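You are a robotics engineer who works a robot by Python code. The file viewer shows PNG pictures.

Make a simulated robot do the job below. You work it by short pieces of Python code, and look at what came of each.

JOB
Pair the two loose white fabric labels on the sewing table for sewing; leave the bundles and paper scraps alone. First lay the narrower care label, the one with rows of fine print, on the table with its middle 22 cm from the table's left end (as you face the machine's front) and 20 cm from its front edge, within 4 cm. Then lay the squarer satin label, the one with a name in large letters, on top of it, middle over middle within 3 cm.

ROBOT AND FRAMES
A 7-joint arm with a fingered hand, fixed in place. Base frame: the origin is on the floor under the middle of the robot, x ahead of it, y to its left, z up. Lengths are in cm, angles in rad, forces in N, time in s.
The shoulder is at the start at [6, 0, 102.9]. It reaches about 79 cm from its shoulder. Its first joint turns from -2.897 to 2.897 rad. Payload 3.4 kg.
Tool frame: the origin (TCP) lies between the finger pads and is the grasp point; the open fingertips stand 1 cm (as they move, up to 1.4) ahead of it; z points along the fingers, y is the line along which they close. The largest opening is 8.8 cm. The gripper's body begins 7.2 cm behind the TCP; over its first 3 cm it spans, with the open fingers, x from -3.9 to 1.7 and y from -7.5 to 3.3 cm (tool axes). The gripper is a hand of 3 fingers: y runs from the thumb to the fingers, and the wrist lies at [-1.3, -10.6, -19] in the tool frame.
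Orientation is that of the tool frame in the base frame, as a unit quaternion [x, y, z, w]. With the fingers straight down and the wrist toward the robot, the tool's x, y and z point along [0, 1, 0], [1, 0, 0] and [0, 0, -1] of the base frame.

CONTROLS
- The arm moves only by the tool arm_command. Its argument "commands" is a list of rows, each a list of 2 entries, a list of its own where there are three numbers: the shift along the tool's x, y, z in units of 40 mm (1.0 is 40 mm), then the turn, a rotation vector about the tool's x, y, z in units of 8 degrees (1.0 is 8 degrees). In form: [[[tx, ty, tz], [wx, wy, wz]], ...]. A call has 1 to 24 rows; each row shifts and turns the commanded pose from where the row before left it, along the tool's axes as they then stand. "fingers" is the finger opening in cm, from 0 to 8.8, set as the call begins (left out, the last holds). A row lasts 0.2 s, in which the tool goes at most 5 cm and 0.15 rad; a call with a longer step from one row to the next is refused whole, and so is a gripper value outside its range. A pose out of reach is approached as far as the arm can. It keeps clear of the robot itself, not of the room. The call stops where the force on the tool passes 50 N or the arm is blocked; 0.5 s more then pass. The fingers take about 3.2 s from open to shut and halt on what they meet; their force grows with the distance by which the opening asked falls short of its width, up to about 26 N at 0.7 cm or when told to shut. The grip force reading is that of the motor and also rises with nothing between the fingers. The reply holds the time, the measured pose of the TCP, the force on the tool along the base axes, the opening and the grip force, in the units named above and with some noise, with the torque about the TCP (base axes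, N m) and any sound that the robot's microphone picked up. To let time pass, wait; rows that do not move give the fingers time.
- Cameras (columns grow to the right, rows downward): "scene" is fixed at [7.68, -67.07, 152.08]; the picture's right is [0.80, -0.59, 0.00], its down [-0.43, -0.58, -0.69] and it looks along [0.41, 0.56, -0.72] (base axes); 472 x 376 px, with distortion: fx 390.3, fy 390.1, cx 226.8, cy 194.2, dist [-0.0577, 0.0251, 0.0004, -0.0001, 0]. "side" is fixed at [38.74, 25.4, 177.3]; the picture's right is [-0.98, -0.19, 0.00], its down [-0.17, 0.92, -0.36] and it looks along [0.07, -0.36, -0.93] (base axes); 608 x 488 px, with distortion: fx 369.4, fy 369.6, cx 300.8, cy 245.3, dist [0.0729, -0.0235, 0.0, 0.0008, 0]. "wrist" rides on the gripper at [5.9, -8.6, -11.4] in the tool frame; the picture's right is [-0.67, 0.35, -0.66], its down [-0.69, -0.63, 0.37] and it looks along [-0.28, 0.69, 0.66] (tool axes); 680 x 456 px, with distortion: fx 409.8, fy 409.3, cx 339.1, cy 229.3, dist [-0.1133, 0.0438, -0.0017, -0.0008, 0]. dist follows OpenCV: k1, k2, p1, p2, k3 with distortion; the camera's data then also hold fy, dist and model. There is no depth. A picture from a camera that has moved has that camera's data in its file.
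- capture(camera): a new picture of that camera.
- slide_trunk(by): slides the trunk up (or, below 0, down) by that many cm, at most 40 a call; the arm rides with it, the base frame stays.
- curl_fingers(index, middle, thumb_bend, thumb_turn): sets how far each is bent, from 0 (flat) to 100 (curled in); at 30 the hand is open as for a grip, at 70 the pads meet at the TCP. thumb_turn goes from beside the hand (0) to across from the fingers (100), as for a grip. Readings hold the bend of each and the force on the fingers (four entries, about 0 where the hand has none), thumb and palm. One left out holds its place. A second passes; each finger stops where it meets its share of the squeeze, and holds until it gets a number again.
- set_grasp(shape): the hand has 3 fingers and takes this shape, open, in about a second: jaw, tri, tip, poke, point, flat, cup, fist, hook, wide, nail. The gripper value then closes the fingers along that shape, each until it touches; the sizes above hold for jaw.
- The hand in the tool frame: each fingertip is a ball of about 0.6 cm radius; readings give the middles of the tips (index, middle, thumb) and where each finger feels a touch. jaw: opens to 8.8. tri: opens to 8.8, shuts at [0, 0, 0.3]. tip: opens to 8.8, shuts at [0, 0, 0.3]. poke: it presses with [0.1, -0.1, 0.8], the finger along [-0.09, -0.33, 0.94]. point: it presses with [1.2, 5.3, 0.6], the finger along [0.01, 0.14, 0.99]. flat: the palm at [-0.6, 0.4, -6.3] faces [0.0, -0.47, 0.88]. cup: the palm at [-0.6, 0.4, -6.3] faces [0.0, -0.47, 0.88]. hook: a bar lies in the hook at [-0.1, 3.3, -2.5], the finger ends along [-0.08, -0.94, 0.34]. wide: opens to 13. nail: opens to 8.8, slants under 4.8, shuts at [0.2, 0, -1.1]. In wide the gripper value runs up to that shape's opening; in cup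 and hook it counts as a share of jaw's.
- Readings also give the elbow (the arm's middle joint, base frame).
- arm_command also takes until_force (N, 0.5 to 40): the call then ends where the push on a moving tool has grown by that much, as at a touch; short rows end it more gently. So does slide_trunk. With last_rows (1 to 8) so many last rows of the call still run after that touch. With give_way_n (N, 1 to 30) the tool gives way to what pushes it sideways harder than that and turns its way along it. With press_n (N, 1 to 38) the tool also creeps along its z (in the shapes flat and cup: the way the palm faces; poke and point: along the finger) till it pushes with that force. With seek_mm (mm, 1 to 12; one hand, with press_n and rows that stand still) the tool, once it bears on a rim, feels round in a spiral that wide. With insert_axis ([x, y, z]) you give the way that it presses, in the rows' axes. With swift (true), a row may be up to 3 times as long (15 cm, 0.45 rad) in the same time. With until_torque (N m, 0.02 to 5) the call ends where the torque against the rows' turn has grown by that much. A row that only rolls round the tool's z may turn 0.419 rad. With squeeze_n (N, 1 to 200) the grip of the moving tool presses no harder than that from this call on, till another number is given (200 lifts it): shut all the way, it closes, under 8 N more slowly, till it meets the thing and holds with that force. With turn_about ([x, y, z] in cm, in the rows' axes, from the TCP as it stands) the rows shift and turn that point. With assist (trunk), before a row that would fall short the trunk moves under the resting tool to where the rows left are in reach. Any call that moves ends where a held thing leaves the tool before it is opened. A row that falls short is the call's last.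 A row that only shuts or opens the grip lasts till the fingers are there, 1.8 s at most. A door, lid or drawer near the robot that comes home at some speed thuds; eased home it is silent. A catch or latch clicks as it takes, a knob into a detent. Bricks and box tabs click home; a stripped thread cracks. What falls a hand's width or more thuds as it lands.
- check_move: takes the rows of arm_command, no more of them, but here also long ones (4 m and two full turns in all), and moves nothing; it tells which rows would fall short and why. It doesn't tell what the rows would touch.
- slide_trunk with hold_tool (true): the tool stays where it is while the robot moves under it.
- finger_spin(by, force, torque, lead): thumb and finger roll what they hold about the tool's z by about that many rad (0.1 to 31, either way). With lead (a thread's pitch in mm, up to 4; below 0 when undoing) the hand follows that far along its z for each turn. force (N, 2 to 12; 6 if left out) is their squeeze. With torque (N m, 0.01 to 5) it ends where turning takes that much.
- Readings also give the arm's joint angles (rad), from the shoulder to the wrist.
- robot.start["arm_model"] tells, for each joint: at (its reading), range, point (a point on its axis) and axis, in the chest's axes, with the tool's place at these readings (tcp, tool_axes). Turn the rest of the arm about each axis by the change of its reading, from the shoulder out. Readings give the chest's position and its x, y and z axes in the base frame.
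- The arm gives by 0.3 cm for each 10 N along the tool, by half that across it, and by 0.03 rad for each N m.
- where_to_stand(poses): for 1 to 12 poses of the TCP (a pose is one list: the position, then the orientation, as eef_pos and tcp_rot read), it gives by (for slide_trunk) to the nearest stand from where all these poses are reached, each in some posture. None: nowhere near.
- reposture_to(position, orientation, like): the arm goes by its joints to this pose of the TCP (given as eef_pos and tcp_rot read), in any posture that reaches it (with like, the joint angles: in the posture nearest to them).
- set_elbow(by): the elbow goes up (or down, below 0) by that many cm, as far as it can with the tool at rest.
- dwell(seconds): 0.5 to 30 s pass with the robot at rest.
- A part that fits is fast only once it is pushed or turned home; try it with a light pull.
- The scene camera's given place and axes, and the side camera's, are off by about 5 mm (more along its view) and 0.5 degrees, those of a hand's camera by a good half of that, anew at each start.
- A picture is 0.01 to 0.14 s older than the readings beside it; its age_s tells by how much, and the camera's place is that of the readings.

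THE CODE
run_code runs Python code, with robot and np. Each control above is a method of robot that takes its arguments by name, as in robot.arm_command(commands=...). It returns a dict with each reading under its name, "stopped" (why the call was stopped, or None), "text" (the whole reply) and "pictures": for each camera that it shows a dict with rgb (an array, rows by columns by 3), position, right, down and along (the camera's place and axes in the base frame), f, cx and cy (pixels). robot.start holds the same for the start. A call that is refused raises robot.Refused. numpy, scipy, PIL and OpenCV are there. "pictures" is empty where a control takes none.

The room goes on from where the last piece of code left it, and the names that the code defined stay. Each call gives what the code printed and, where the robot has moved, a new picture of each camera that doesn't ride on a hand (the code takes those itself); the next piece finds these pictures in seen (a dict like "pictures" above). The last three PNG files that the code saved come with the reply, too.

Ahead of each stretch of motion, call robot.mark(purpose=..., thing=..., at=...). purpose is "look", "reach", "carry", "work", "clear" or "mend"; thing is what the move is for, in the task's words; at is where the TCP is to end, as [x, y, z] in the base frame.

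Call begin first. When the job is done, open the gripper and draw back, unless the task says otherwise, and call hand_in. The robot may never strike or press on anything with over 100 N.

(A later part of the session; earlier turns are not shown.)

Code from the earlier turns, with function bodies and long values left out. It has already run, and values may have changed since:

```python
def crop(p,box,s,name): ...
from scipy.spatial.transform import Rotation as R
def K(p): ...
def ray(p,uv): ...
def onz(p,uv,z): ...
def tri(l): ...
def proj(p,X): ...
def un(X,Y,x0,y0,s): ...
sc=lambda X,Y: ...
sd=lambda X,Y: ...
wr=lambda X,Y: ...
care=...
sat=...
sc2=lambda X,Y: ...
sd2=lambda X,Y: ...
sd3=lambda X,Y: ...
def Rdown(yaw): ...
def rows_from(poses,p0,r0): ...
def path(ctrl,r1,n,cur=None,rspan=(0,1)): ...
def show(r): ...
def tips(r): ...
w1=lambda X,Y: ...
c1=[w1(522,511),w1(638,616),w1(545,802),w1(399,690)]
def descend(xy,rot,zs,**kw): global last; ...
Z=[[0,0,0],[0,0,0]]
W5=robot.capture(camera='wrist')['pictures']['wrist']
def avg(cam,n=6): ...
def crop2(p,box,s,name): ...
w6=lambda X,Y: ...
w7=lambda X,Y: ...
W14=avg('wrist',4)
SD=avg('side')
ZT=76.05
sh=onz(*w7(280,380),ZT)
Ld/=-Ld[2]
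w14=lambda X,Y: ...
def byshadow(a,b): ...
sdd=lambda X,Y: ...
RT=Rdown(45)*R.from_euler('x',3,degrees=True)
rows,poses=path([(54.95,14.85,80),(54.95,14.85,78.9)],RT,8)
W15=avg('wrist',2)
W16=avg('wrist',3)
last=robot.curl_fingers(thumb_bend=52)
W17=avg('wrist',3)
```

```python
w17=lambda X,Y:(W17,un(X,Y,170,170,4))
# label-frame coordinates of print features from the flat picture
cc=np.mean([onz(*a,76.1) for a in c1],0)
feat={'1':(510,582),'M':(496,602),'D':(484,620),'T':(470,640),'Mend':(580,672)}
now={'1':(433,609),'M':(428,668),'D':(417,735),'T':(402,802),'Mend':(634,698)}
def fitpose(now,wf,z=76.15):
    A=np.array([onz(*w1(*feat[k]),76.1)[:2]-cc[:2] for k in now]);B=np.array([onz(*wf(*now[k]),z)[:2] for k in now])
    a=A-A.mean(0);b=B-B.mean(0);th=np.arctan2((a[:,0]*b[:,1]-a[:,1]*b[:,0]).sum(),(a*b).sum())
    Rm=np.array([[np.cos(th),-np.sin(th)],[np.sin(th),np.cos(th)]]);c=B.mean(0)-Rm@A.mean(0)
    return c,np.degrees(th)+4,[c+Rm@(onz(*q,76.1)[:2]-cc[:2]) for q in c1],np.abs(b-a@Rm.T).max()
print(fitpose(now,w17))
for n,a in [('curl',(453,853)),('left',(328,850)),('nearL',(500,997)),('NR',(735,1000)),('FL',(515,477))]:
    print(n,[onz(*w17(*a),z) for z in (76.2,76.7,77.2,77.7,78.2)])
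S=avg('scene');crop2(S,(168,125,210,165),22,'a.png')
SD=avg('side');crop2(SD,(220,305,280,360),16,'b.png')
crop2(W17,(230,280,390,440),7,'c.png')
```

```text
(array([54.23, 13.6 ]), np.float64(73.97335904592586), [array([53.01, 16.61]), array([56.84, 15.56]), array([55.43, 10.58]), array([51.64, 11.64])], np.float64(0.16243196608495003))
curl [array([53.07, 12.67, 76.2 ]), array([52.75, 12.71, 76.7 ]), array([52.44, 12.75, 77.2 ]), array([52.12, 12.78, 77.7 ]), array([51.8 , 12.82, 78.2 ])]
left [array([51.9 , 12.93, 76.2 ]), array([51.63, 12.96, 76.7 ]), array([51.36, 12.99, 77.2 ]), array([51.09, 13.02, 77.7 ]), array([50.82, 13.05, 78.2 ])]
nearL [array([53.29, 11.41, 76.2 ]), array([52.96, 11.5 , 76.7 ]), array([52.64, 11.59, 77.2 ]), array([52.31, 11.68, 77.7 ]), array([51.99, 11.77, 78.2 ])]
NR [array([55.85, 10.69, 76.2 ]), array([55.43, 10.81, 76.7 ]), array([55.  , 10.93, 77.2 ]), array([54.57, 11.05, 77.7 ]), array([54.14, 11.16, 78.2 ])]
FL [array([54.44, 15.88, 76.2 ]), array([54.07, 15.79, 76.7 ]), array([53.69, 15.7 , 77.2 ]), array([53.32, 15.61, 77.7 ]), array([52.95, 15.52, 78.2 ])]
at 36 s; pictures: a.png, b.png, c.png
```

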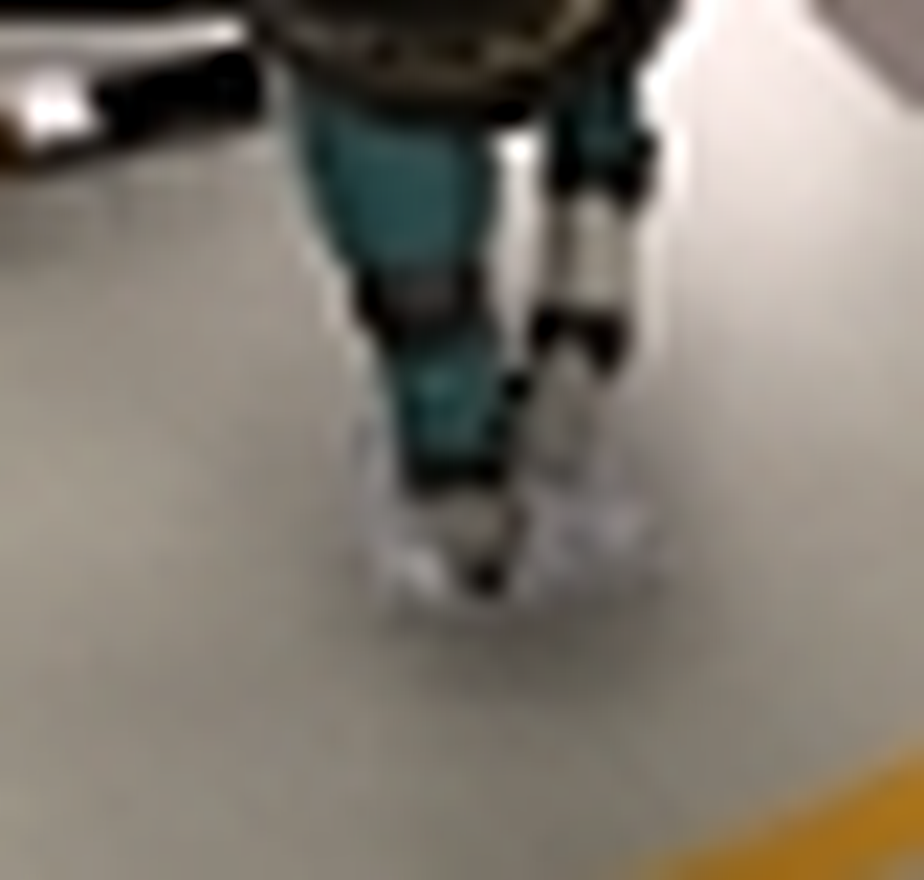

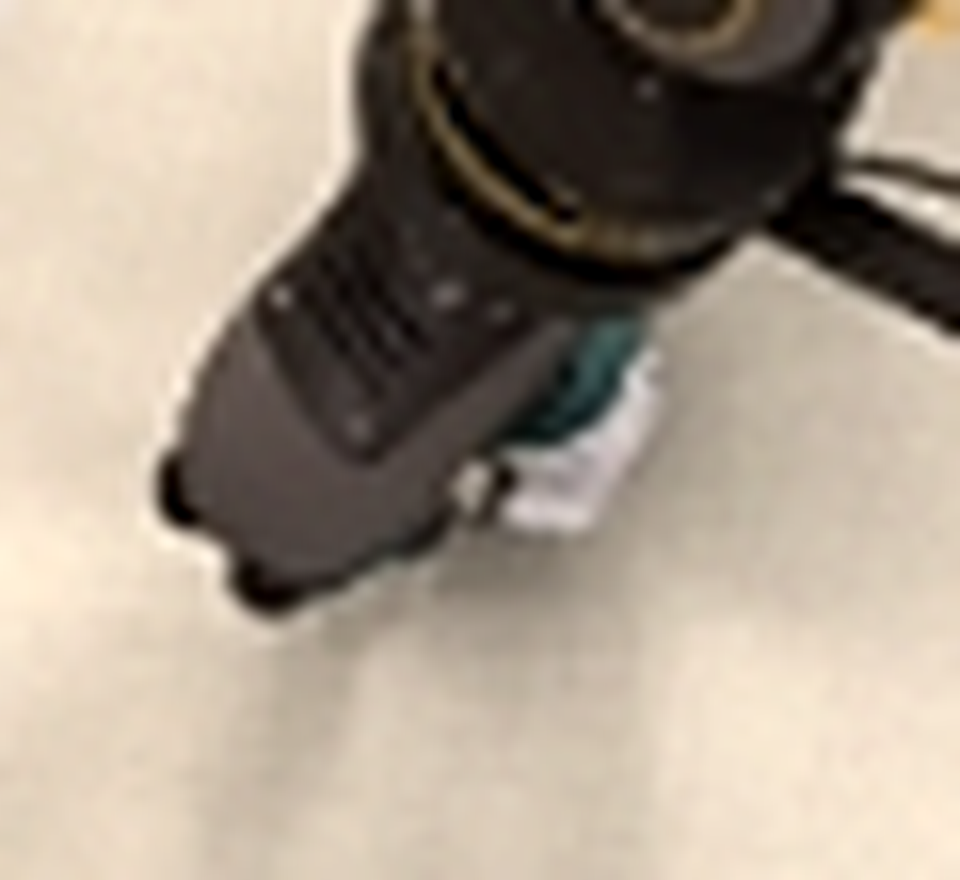

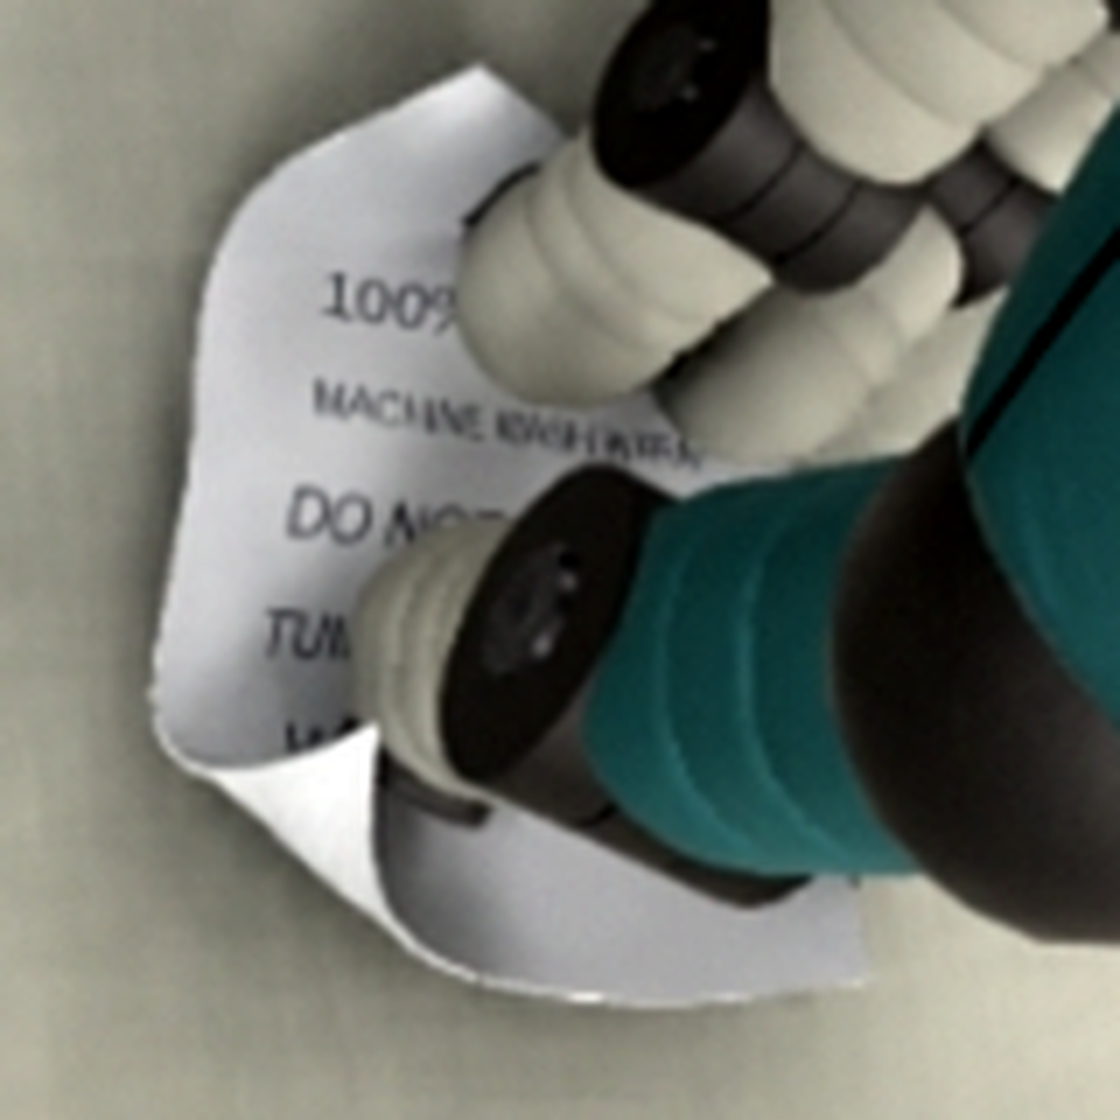

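```python
robot.mark(purpose='mend',thing='care label',at=[55.5,17.1,76.95])
last=robot.curl_fingers(index=70)
print(last['fingertips'],tips(last))
RT2=Rdown(45)*R.from_euler('x',7,degrees=True)
p=np.array(last['eef_pos'])
rows,poses=path([p+[0.65,2.2,0.03]],RT2,8)
last=robot.arm_command(commands=rows+[Z],press_n=3)
show(last);print(tips(last))
W18=avg('wrist',3);crop(W18,(170,196,470,456),4,'b.png')
```

```text
[[0.43, -0.87, -0.1], [-0.92, -0.26, 0.24], [-0.32, -2.76, 0.3]] [[54.   14.62 76.98]
 [55.37 14.09 76.61]
 [53.18 12.74 76.68]]
time_s: 38.6
eef_pos: [55.43, 17.09, 76.68]
tcp_rot: [0.382, 0.922, -0.057, -0.028]
force: [-0.9, -1.4, 4.2]
ft_torque: [-0.02, 0.04, -0.03]
gripper_width: 1.09
grip_force: 0.1
shape: fingers
bend: [73.0, 73.0, 58.0, 100.0]
finger forces: [0.0, 0.0, 0.0, 0.0, 0.0, 0.1]
fingertips: [[0.41, -0.28, 0.02], [-0.92, -0.41, 0.14], [-0.4, -2.82, 0.29]]
joint angles: [-0.236, 0.869, -0.012, 1.513, 0.756, 0.415, -1.199]
elbow: [27.47, 5.02, 117.06]
joints allow a turn about the tool's z of: [2.094, -1.047]
trunk travel left (down, up): [-50.2, 8.8]
chest position: [0.02, 0.11, 102.83]
chest axes: [[1.0, 0.0, 0.0002], [0.0, 1.0, -0.0007], [-0.0002, 0.0007, 1.0]]
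[[54.94 17.18 76.7 ]
 [55.78 16.14 76.59]
 [53.71 14.8  76.75]]
at 39 s; pictures: scene, side, b.png
```

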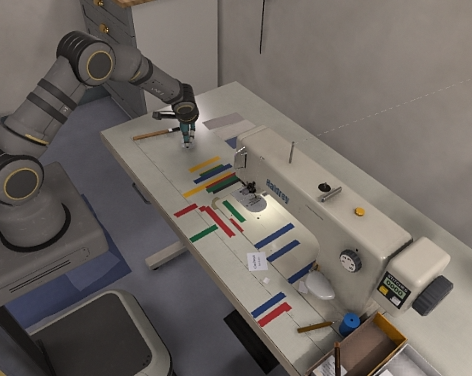

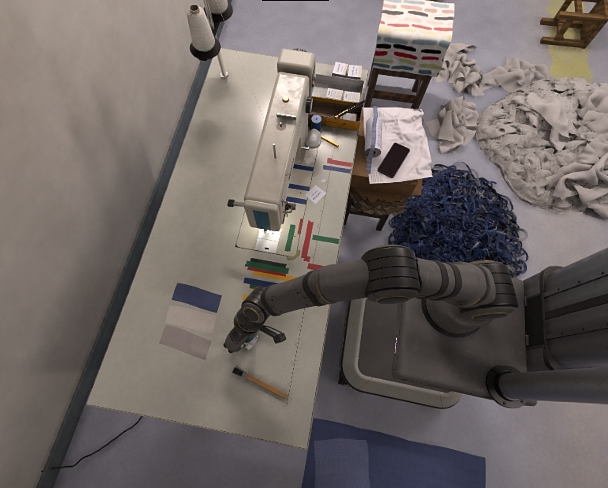

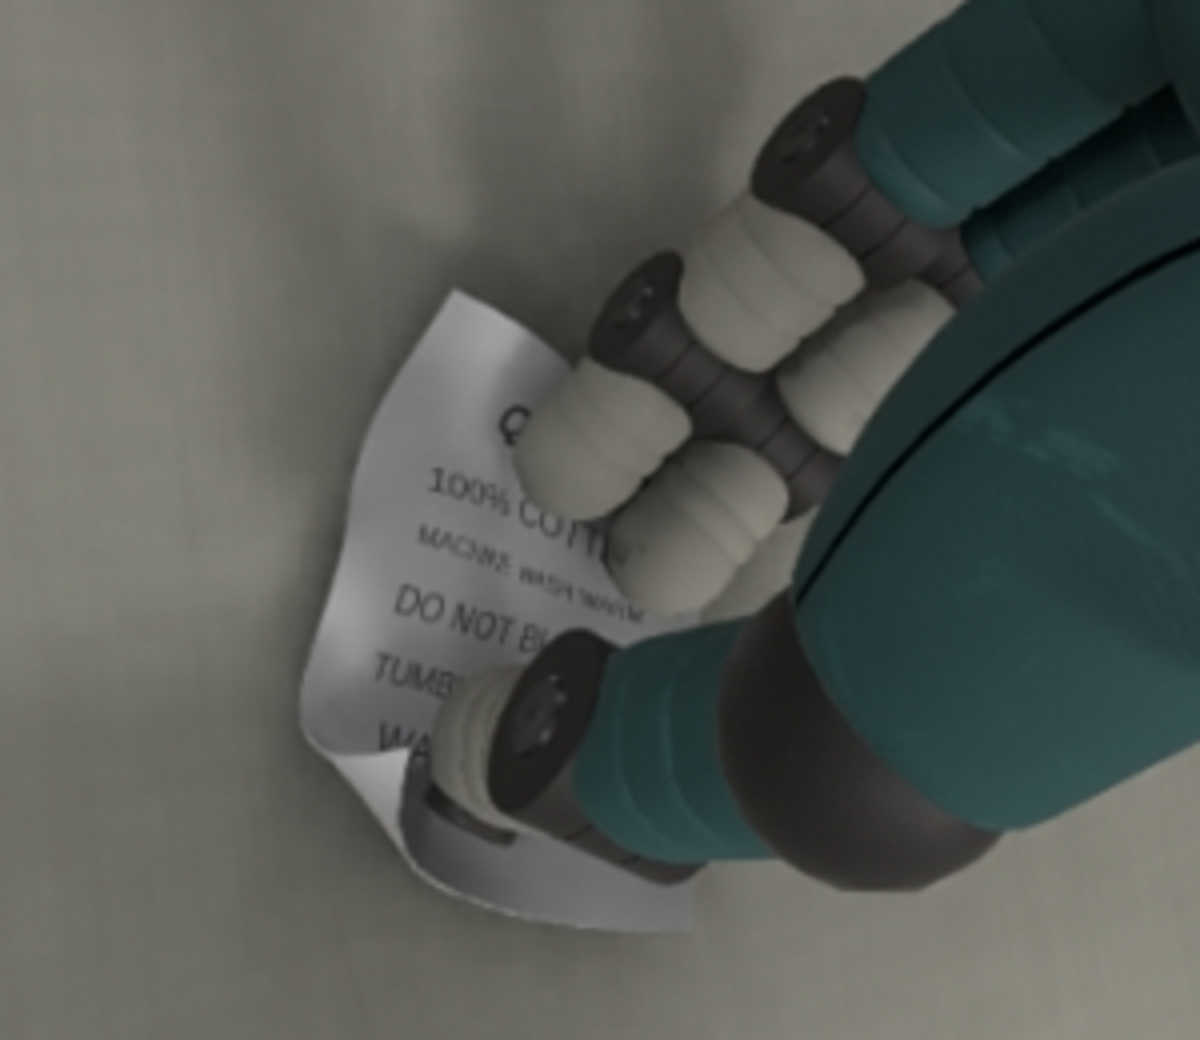

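```python
last=robot.curl_fingers(thumb_bend=36)
show(last);print(tips(last))
W19=avg('wrist',3);crop(W19,(170,196,470,456),4,'b.png')
```

```text
time_s: 40.0
eef_pos: [55.54, 17.27, 76.73]
tcp_rot: [0.382, 0.922, -0.057, -0.028]
force: [-1.1, 0.2, 4.8]
mean force: [-0.38, -0.48, 4.19]
ft_torque: [0.02, 0.02, -0.02]
gripper_width: 2.34
grip_force: 0.0
shape: fingers
bend: [73.0, 73.0, 35.0, 100.0]
finger forces: [0.0, 0.0, 0.0, 0.1, 0.0, 0.0]
fingertips: [[0.42, -0.22, 0.14], [-0.91, -0.26, 0.1], [-0.51, -3.96, 0.31]]
joint angles: [-0.236, 0.867, -0.012, 1.515, 0.754, 0.415, -1.199]
elbow: [27.47, 5.02, 117.06]
trunk travel left (down, up): [-50.2, 8.8]
chest position: [-0.0, 0.11, 102.83]
chest axes: [[1.0, 0.0, 0.0005], [0.0, 1.0, -0.0006], [-0.0005, 0.0006, 1.0]]
[[55.08 17.4  76.62]
 [55.99 16.44 76.66]
 [53.09 14.1  76.92]]
at 40 s; pictures: scene, side, b.png
```

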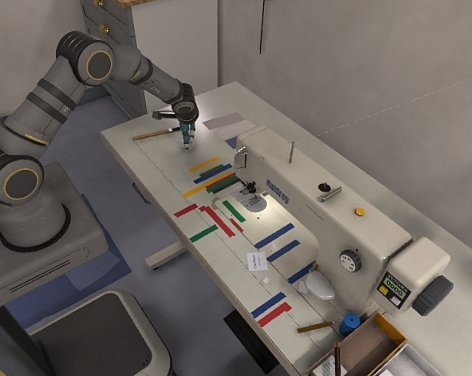

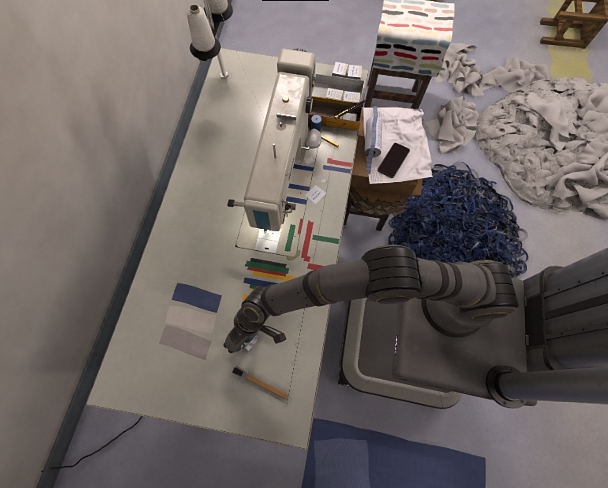

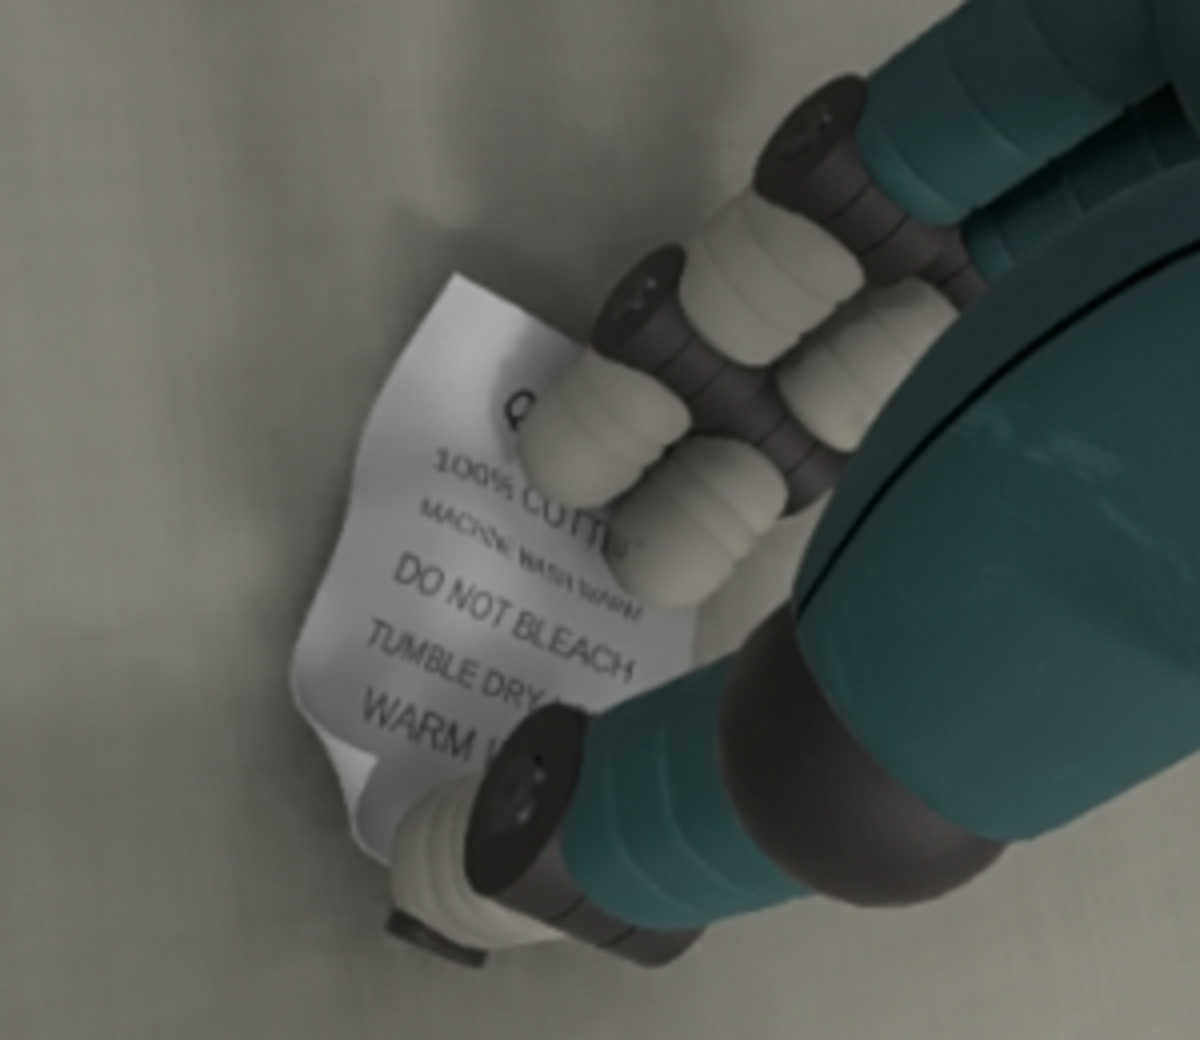

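```python
robot.mark(purpose='clear',thing='care label',at=[55.2,15.5,81])
p=np.array(last['eef_pos'])
rows,poses=path([p+[0,0,3],(55.2,15.5,81)],Rdown(47)*R.from_euler('x',5,degrees=True),5)
last=robot.arm_command(commands=rows)
print(last['eef_pos'],last['stopped'])
W20=avg('wrist',3);crop(W20,(110,170,410,430),4,'b.png')
print('front face',tri([wr(770,165),sc(710,55)]),tri([wr(870,295),sc(832,178)]))
print([onz(*c[2],76.05) for c in sat],np.mean([onz(*c[2],76.05) for c in sat],0), np.mean([onz(*c[2],76.05) for c in care],0),cc)
```

```text
[55.47, 16.77, 78.69] stopped in row 3: the held thing left the tool; the commanded pose is now the measured one
front face (array([ 50.66, -23.62,  94.24]), [0.13, 0.13]) (array([ 50.21, -30.56,  94.15]), [0.21, 0.21])
[array([ 44.03, -26.93,  76.05]), array([ 47.8 , -29.24,  76.05]), array([ 45.04, -33.46,  76.05]), array([ 41.45, -31.21,  76.05])] [ 44.58 -30.21  76.05] [ 40.64 -16.9   76.05] [ 40.53 -16.91  76.1 ]
at 41 s; pictures: scene, side, b.png
```

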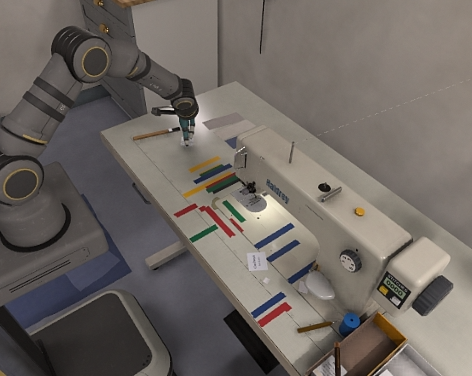

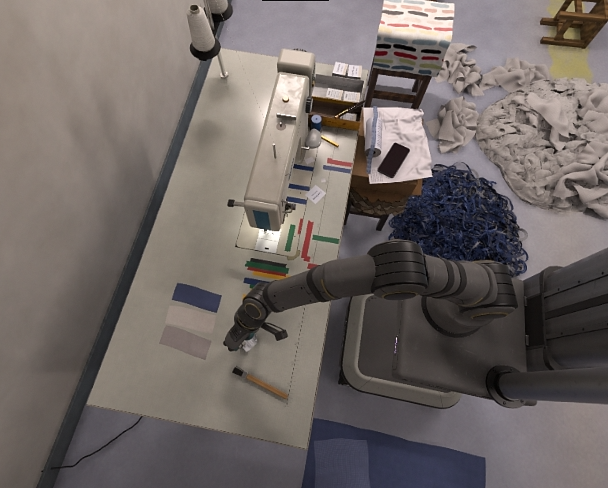

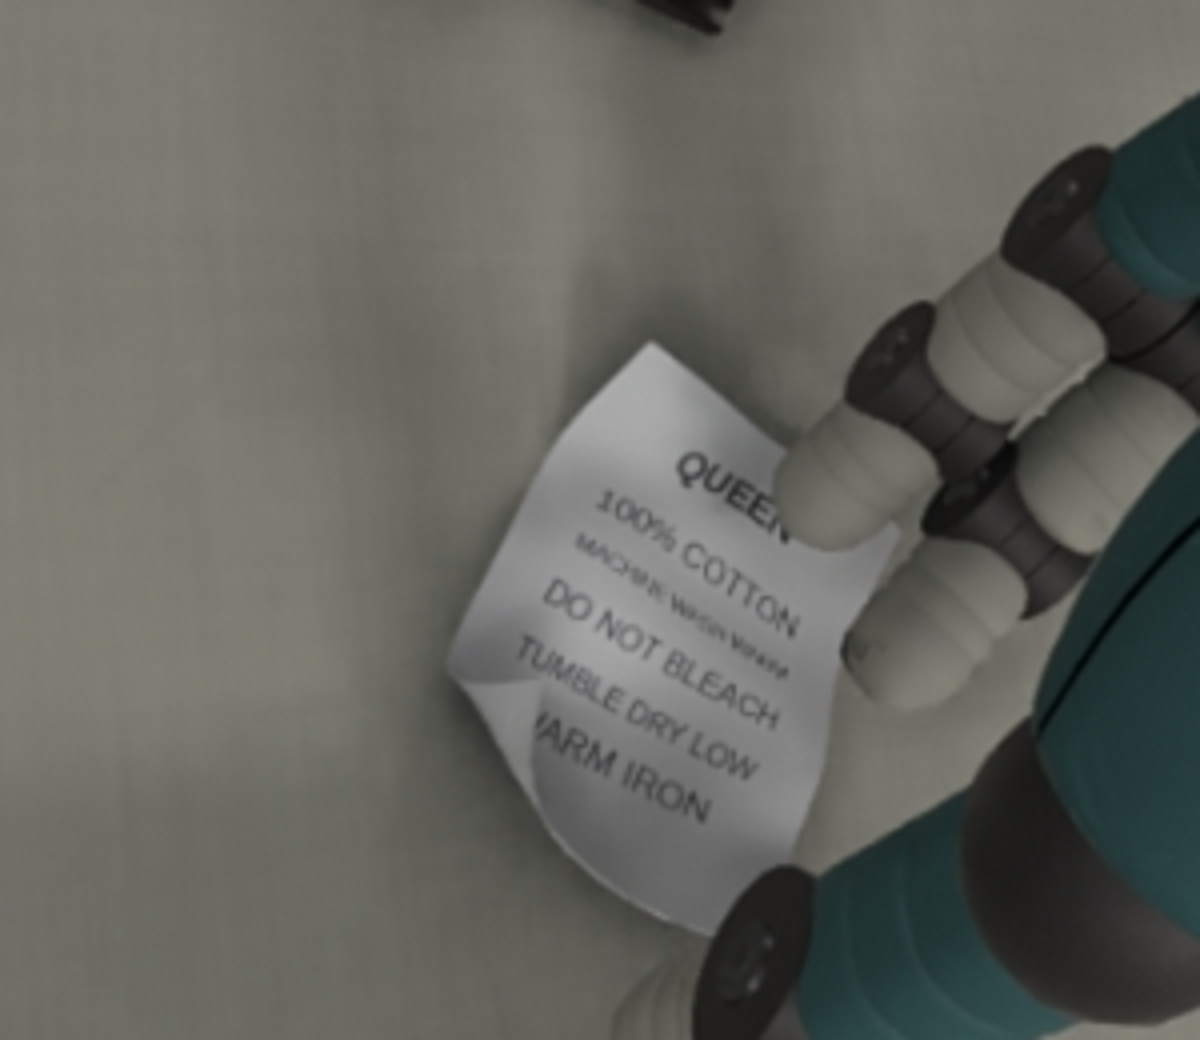

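```python
w20=lambda X,Y:(W20,un(X,Y,110,170,4))
feat.update({'Q':(546,572),'N':(589,651),'Nir':(536,727)})
now={'1':(605,501),'M':(584,543),'D':(554,592),'T':(526,648),'Q':(690,466),'N':(790,627),'Nir':(700,811)}
for z in (76.15,76.4,76.6): print(fitpose(now,w20,z))
for n,a in [('curl',(541,680)),('left',(447,665)),('nearL',(545,825)),('FL',(651,340))]:
    print(n,[onz(*w20(*a),z) for z in (76.2,76.7,77.2,77.7,78.2)])
S=avg('scene');crop2(S,(168,125,210,165),22,'a.png')
SD=avg('side');crop2(SD,(220,315,280,370),16,'b.png')
print(last['fingertips'],tips(last))
```

```text
(array([54.69, 16.28]), np.float64(53.251912730356665), [array([54.61, 19.53]), array([57.82, 17.19]), array([54.75, 13.03]), array([51.57, 15.37])], np.float64(0.09807534671449869))
(array([54.55, 16.26]), np.float64(53.25191273035668), [array([54.47, 19.51]), array([57.68, 17.17]), array([54.61, 13.01]), array([51.43, 15.35])], np.float64(0.09545767242654413))
(array([54.44, 16.25]), np.float64(53.25191273035672), [array([54.36, 19.5 ]), array([57.57, 17.16]), array([54.49, 13.  ]), array([51.32, 15.34])], np.float64(0.11939987044116052))
curl [array([53.2 , 16.08, 76.2 ]), array([52.95, 16.07, 76.7 ]), array([52.71, 16.06, 77.2 ]), array([52.47, 16.05, 77.7 ]), array([52.23, 16.04, 78.2 ])]
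left [array([52.27, 16.34, 76.2 ]), array([52.06, 16.32, 76.7 ]), array([51.85, 16.3 , 77.2 ]), array([51.64, 16.28, 77.7 ]), array([51.43, 16.26, 78.2 ])]
nearL [array([53.05, 14.75, 76.2 ]), array([52.81, 14.78, 76.7 ]), array([52.57, 14.82, 77.2 ]), array([52.34, 14.85, 77.7 ]), array([52.1 , 14.88, 78.2 ])]
FL [array([54.92, 19.42, 76.2 ]), array([54.62, 19.29, 76.7 ]), array([54.32, 19.17, 77.2 ]), array([54.02, 19.04, 77.7 ]), array([53.72, 18.92, 78.2 ])]
[[0.53, 0.56, 0.32], [-0.9, -0.34, 0.24], [-0.62, -4.41, 0.17]] [[55.46 17.51 78.31]
 [55.86 15.88 78.49]
 [52.83 13.19 79.  ]]
at 41 s; pictures: a.png, b.png
```

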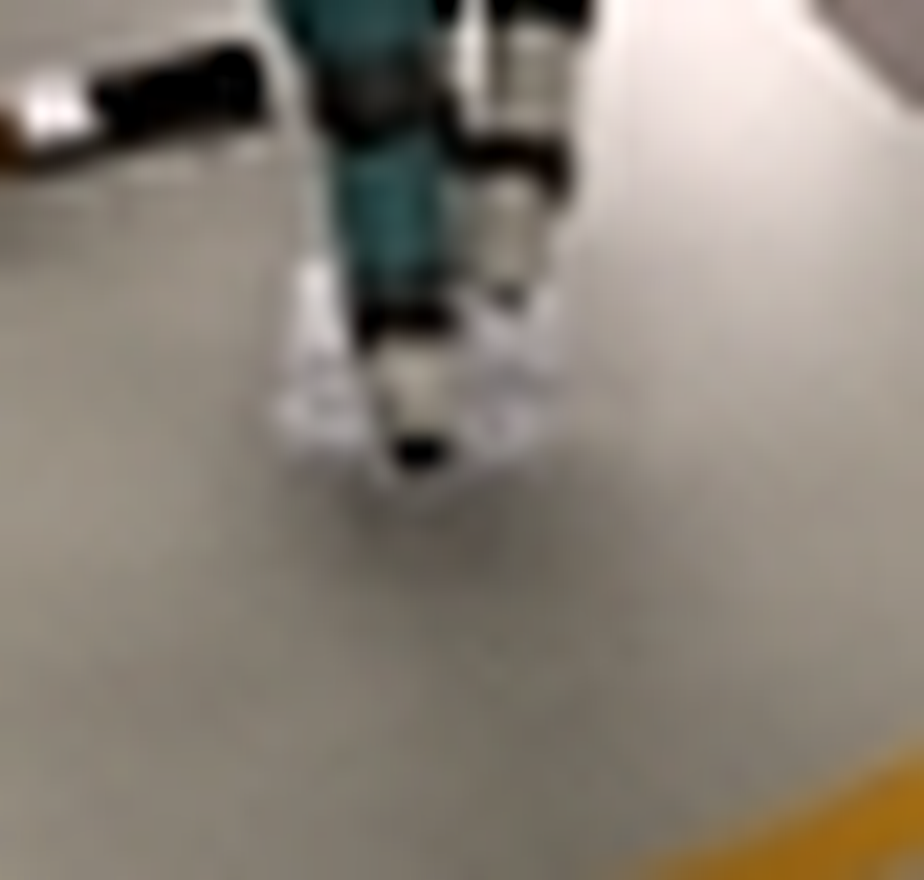

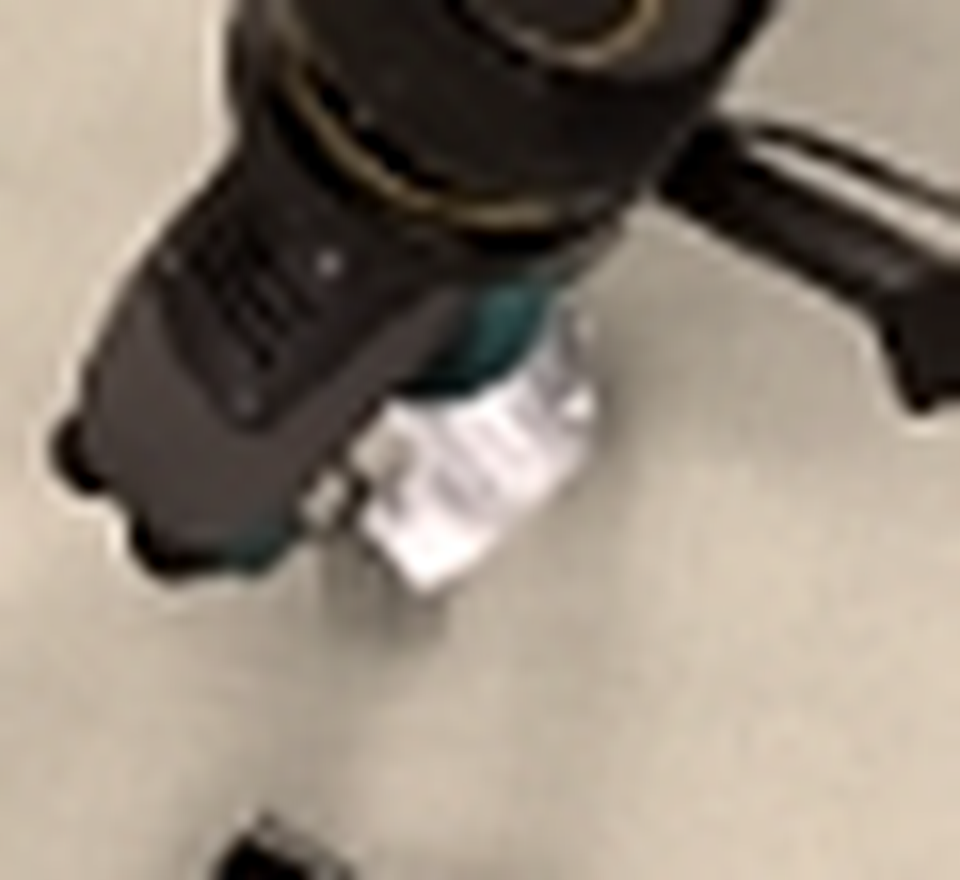

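```python
robot.mark(purpose='mend',thing='care label',at=[55.3,16.5,76.95])
last=robot.curl_fingers(index=70,middle=70,thumb_bend=62)
print(last['fingertips'])
RT3=Rdown(10)*R.from_euler('x',3,degrees=True)
rows,poses=path([(55.3,16.5,78.6)],RT3,7)
print(robot.check_move(commands=rows)['text'])
last=robot.arm_command(commands=rows)
show(last);print(tips(last))
W21=avg('wrist',3);crop(W21,(130,196,430,456),4,'b.png')
```

```text
[[0.53, 0.56, 0.32], [-0.87, 0.67, 0.3], [-0.16, -1.61, 0.3]]
every row is in reach
fingertips at the last pose, as now bent (base frame): [[55.7, 17.2, 78.2], [55.9, 15.8, 78.2], [53.7, 16.1, 78.3]]
time_s: 44.0
eef_pos: [55.24, 16.71, 78.6]
tcp_rot: [0.643, 0.766, -0.021, -0.02]
force: [0.4, -0.7, 0.6]
ft_torque: [0.02, 0.01, -0.01]
gripper_width: 0.76
grip_force: 0.1
shape: fingers
bend: [70.0, 70.0, 63.0, 100.0]
finger forces: [0.1, 0.1, 0.0, 0.0, 0.0, 0.1]
fingertips: [[0.53, 0.56, 0.32], [-0.87, 0.67, 0.3], [-0.16, -1.61, 0.3]]
joint angles: [-0.63, 0.77, -0.375, 1.723, 0.878, 0.155, -0.578]
elbow: [23.42, 11.08, 119.35]
joints allow a turn about the tool's z of: [1.745, -1.92]
trunk travel left (down, up): [-50.2, 8.8]
chest position: [0.03, 0.14, 102.83]
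chest axes: [[1.0, 0.0, 0.0001], [0.0, 1.0, -0.001], [-0.0001, 0.001, 1.0]]
[[55.68 17.33 78.25]
 [56.03 15.97 78.26]
 [53.67 16.27 78.39]]
at 44 s; pictures: scene, side, b.png
```

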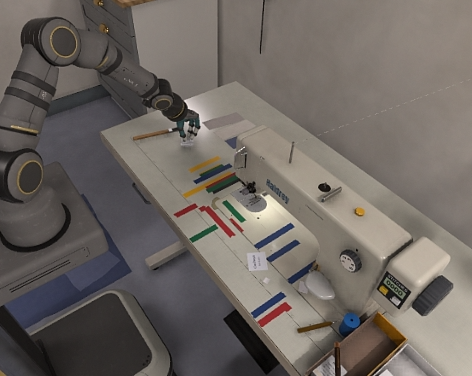

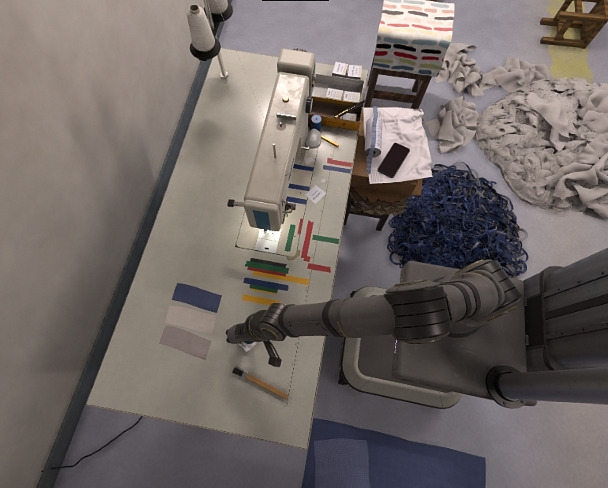

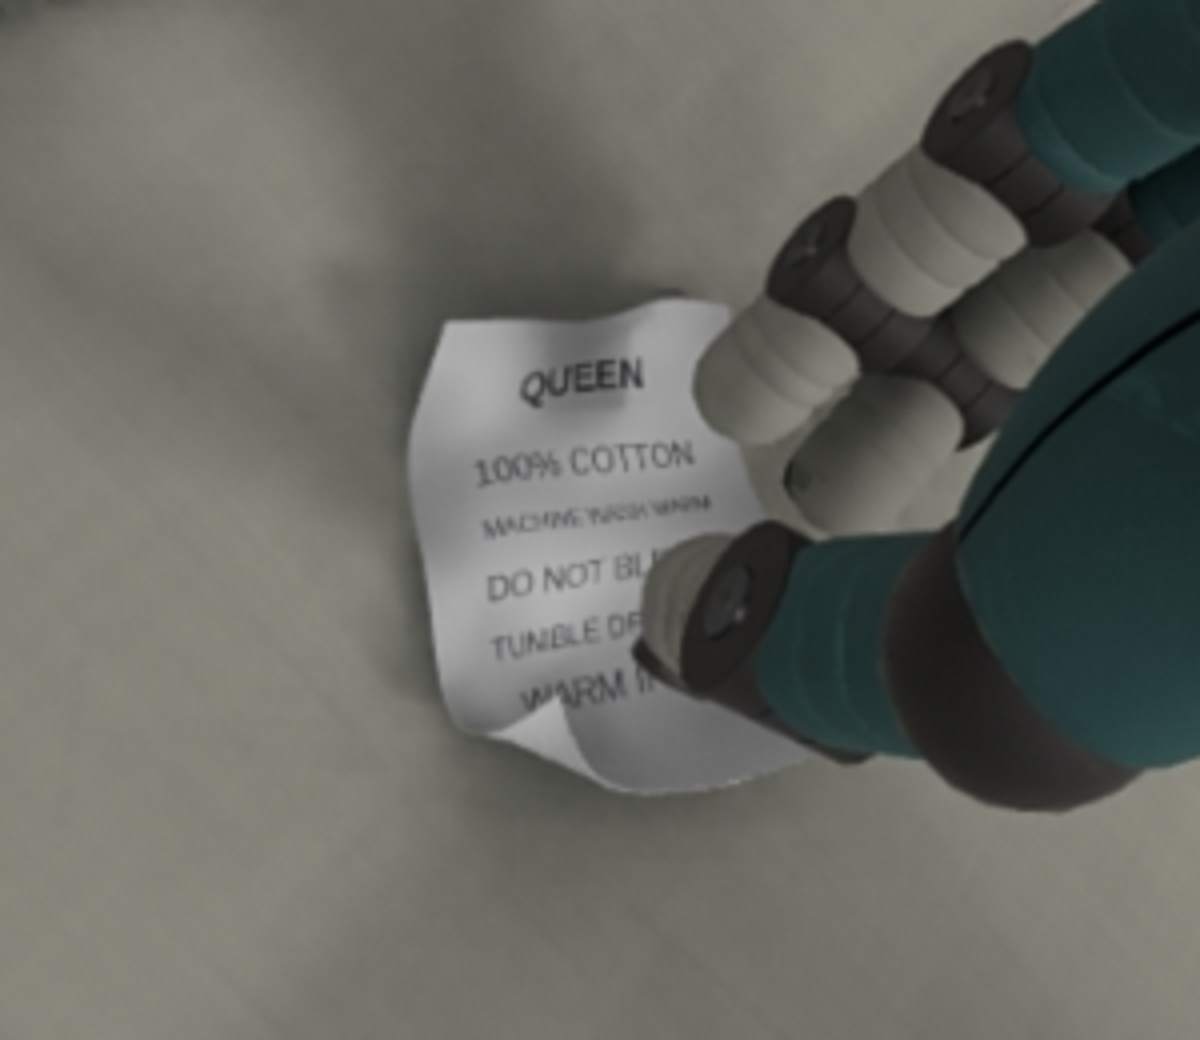

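```python
w21=lambda X,Y:(W21,un(X,Y,130,196,4))
for n,a,b in [('curl',(541,680),(558,698)),('FL',(651,340),(446,321)),('FR',(900,528),(728,306)),('Q',(690,466),(534,386)),('1',(605,501),(484,472)),('D',(554,592),(497,588)),('T',(526,648),(501,648)),('N',(790,627),(683,454)),('I',(630,774),(641,684))]:
    print(n,tri([w20(*a),w21(*b)]))
```

```text
curl (array([52.6 , 16.06, 77.28]), [0.06, 0.06])
FL (array([54.28, 19.18, 77.12]), [0.08, 0.08])
FR (array([57.47, 17.13, 76.5 ]), [0.09, 0.09])
Q (array([55.  , 18.02, 76.37]), [0.07, 0.07])
1 (array([54.03, 17.74, 76.25]), [0.07, 0.07])
D (array([53.3 , 16.89, 76.34]), [0.07, 0.07])
T (array([53.04, 16.41, 76.14]), [0.07, 0.07])
N (array([56.13, 16.25, 76.01]), [0.1, 0.1])
I (array([53.9 , 15.07, 76.19]), [0.1, 0.1])
at 44 s; pictures: none, as the robot has not moved
```

```python
descend((55.45,16.65),RT3,[78.2,77.8,77.45,77.25,77.1],until_force=2.5)
last=robot.arm_command(commands=[Z]*3,press_n=4)
print(last['eef_pos'],last['force'],tips(last))
W22=avg('wrist',2);crop(W22,(170,196,470,456),4,'a.png')
last=robot.curl_fingers(thumb_bend=34)
show(last);print(tips(last))
W23=avg('wrist',2);crop(W23,(170,196,470,456),4,'b.png')
```

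```text
[55.61, 16.41, 77.07] [1.5, 1.3, 4.5] [[55.96 16.93 76.74]
 [56.24 15.62 76.76]
 [54.04 15.97 76.84]]
time_s: 47.7
eef_pos: [55.62, 16.42, 77.07]
tcp_rot: [0.643, 0.766, -0.018, -0.013]
force: [-0.1, 1.3, 4.7]
mean force: [0.45, 0.55, 4.96]
ft_torque: [0.05, -0.06, 0.01]
gripper_width: 2.96
grip_force: 0.1
shape: fingers
bend: [70.0, 70.0, 35.0, 100.0]
finger forces: [0.0, 0.1, 0.0, 0.0, 0.1, 0.0]
fingertips: [[0.45, 0.45, 0.31], [-0.89, 0.5, 0.29], [-0.64, -3.75, 0.27]]
joint angles: [-0.572, 0.805, -0.305, 1.707, 0.885, 0.099, -0.611]
elbow: [24.43, 10.46, 118.55]
trunk travel left (down, up): [-50.2, 8.8]
chest position: [-0.0, 0.13, 102.83]
chest axes: [[1.0, 0.0, 0.0004], [0.0, 1.0, -0.0008], [-0.0004, 0.0008, 1.0]]
[[55.97 16.94 76.74]
 [56.25 15.63 76.76]
 [52.03 15.14 76.97]]
at 48 s; pictures: scene, side, a.png, b.png
```

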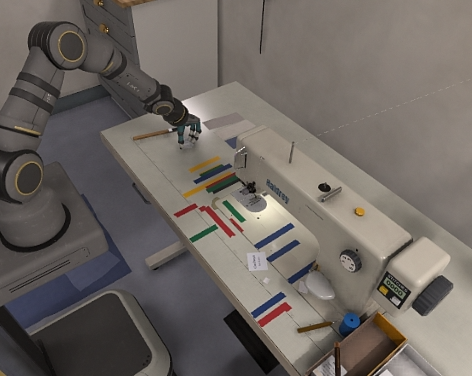

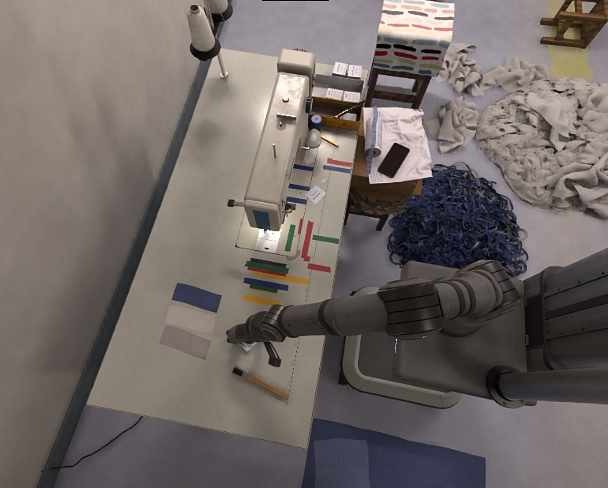

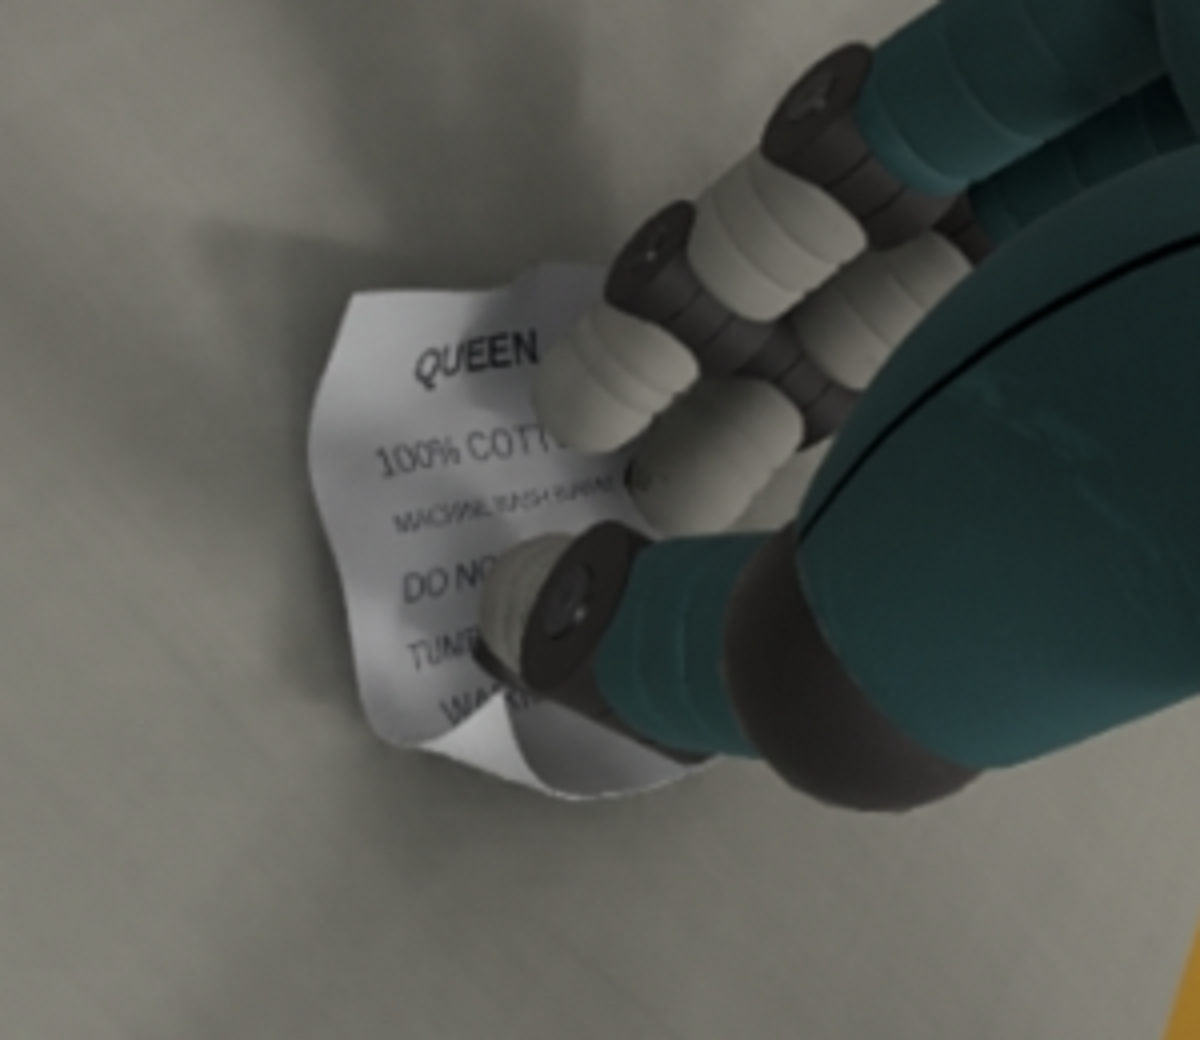

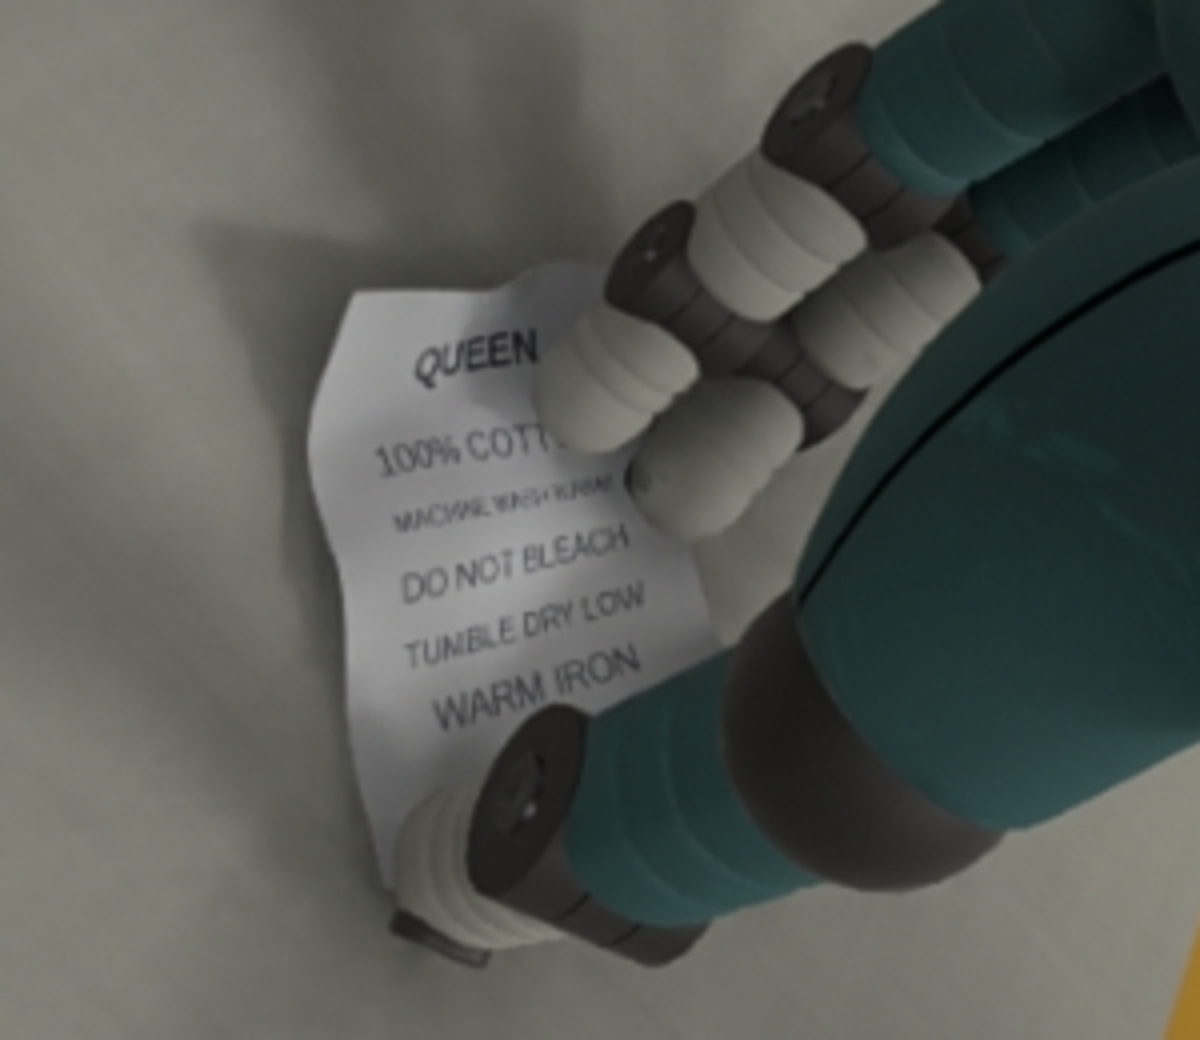

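```python
robot.mark(purpose='clear',thing='care label',at=[55.4,15.8,80.5])
p=np.array(last['eef_pos'])
rows,poses=path([p+[0,0,2.5],(55.4,15.8,80.5)],Rdown(12)*R.from_euler('x',3,degrees=True),5)
last=robot.arm_command(commands=rows)
print(last['eef_pos'],last['stopped'])
W24=avg('wrist',3);crop(W24,(110,170,410,430),4,'b.png')
rows,poses=path([(50,10,87),(38,-5,86),(39,-28,86),(44.5,-30.2,84),(44.5,-30.2,80)],Rdown(58),20,rspan=(0,0.85))
print(robot.check_move(commands=rows)['text'])
print(np.array([p for p,_ in poses]))
```

```text
[55.34, 16.18, 78.84] stopped in row 4: the held thing left the tool; the commanded pose is now the measured one
every row is in reach
fingertips at the last pose, as now bent (base frame): [[44.4, -29.5, 79.7], [45.6, -30.2, 79.7], [42.7, -34.4, 79.8]]
[[ 55.11  15.91  79.18]
 [ 54.52  15.22  79.94]
 [ 53.53  14.    80.99]
 [ 52.13  12.15  82.14]
 [ 50.39   9.59  83.23]
 [ 48.66   6.67  84.06]
 [ 47.08   3.61  84.65]
 [ 45.68   0.43  85.06]
 [ 44.47  -2.84  85.32]
 [ 43.46  -6.18  85.47]
 [ 42.65  -9.58  85.51]
 [ 42.06 -13.02  85.46]
 [ 41.71 -16.5   85.31]
 [ 41.63 -19.98  85.03]
 [ 41.88 -23.44  84.57]
 [ 42.51 -26.58  83.85]
 [ 43.37 -28.79  82.86]
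 [ 44.15 -29.92  81.59]
 [ 44.47 -30.18  80.49]
 [ 44.5  -30.2   80.  ]]
at 49 s; pictures: scene, side, b.png
```

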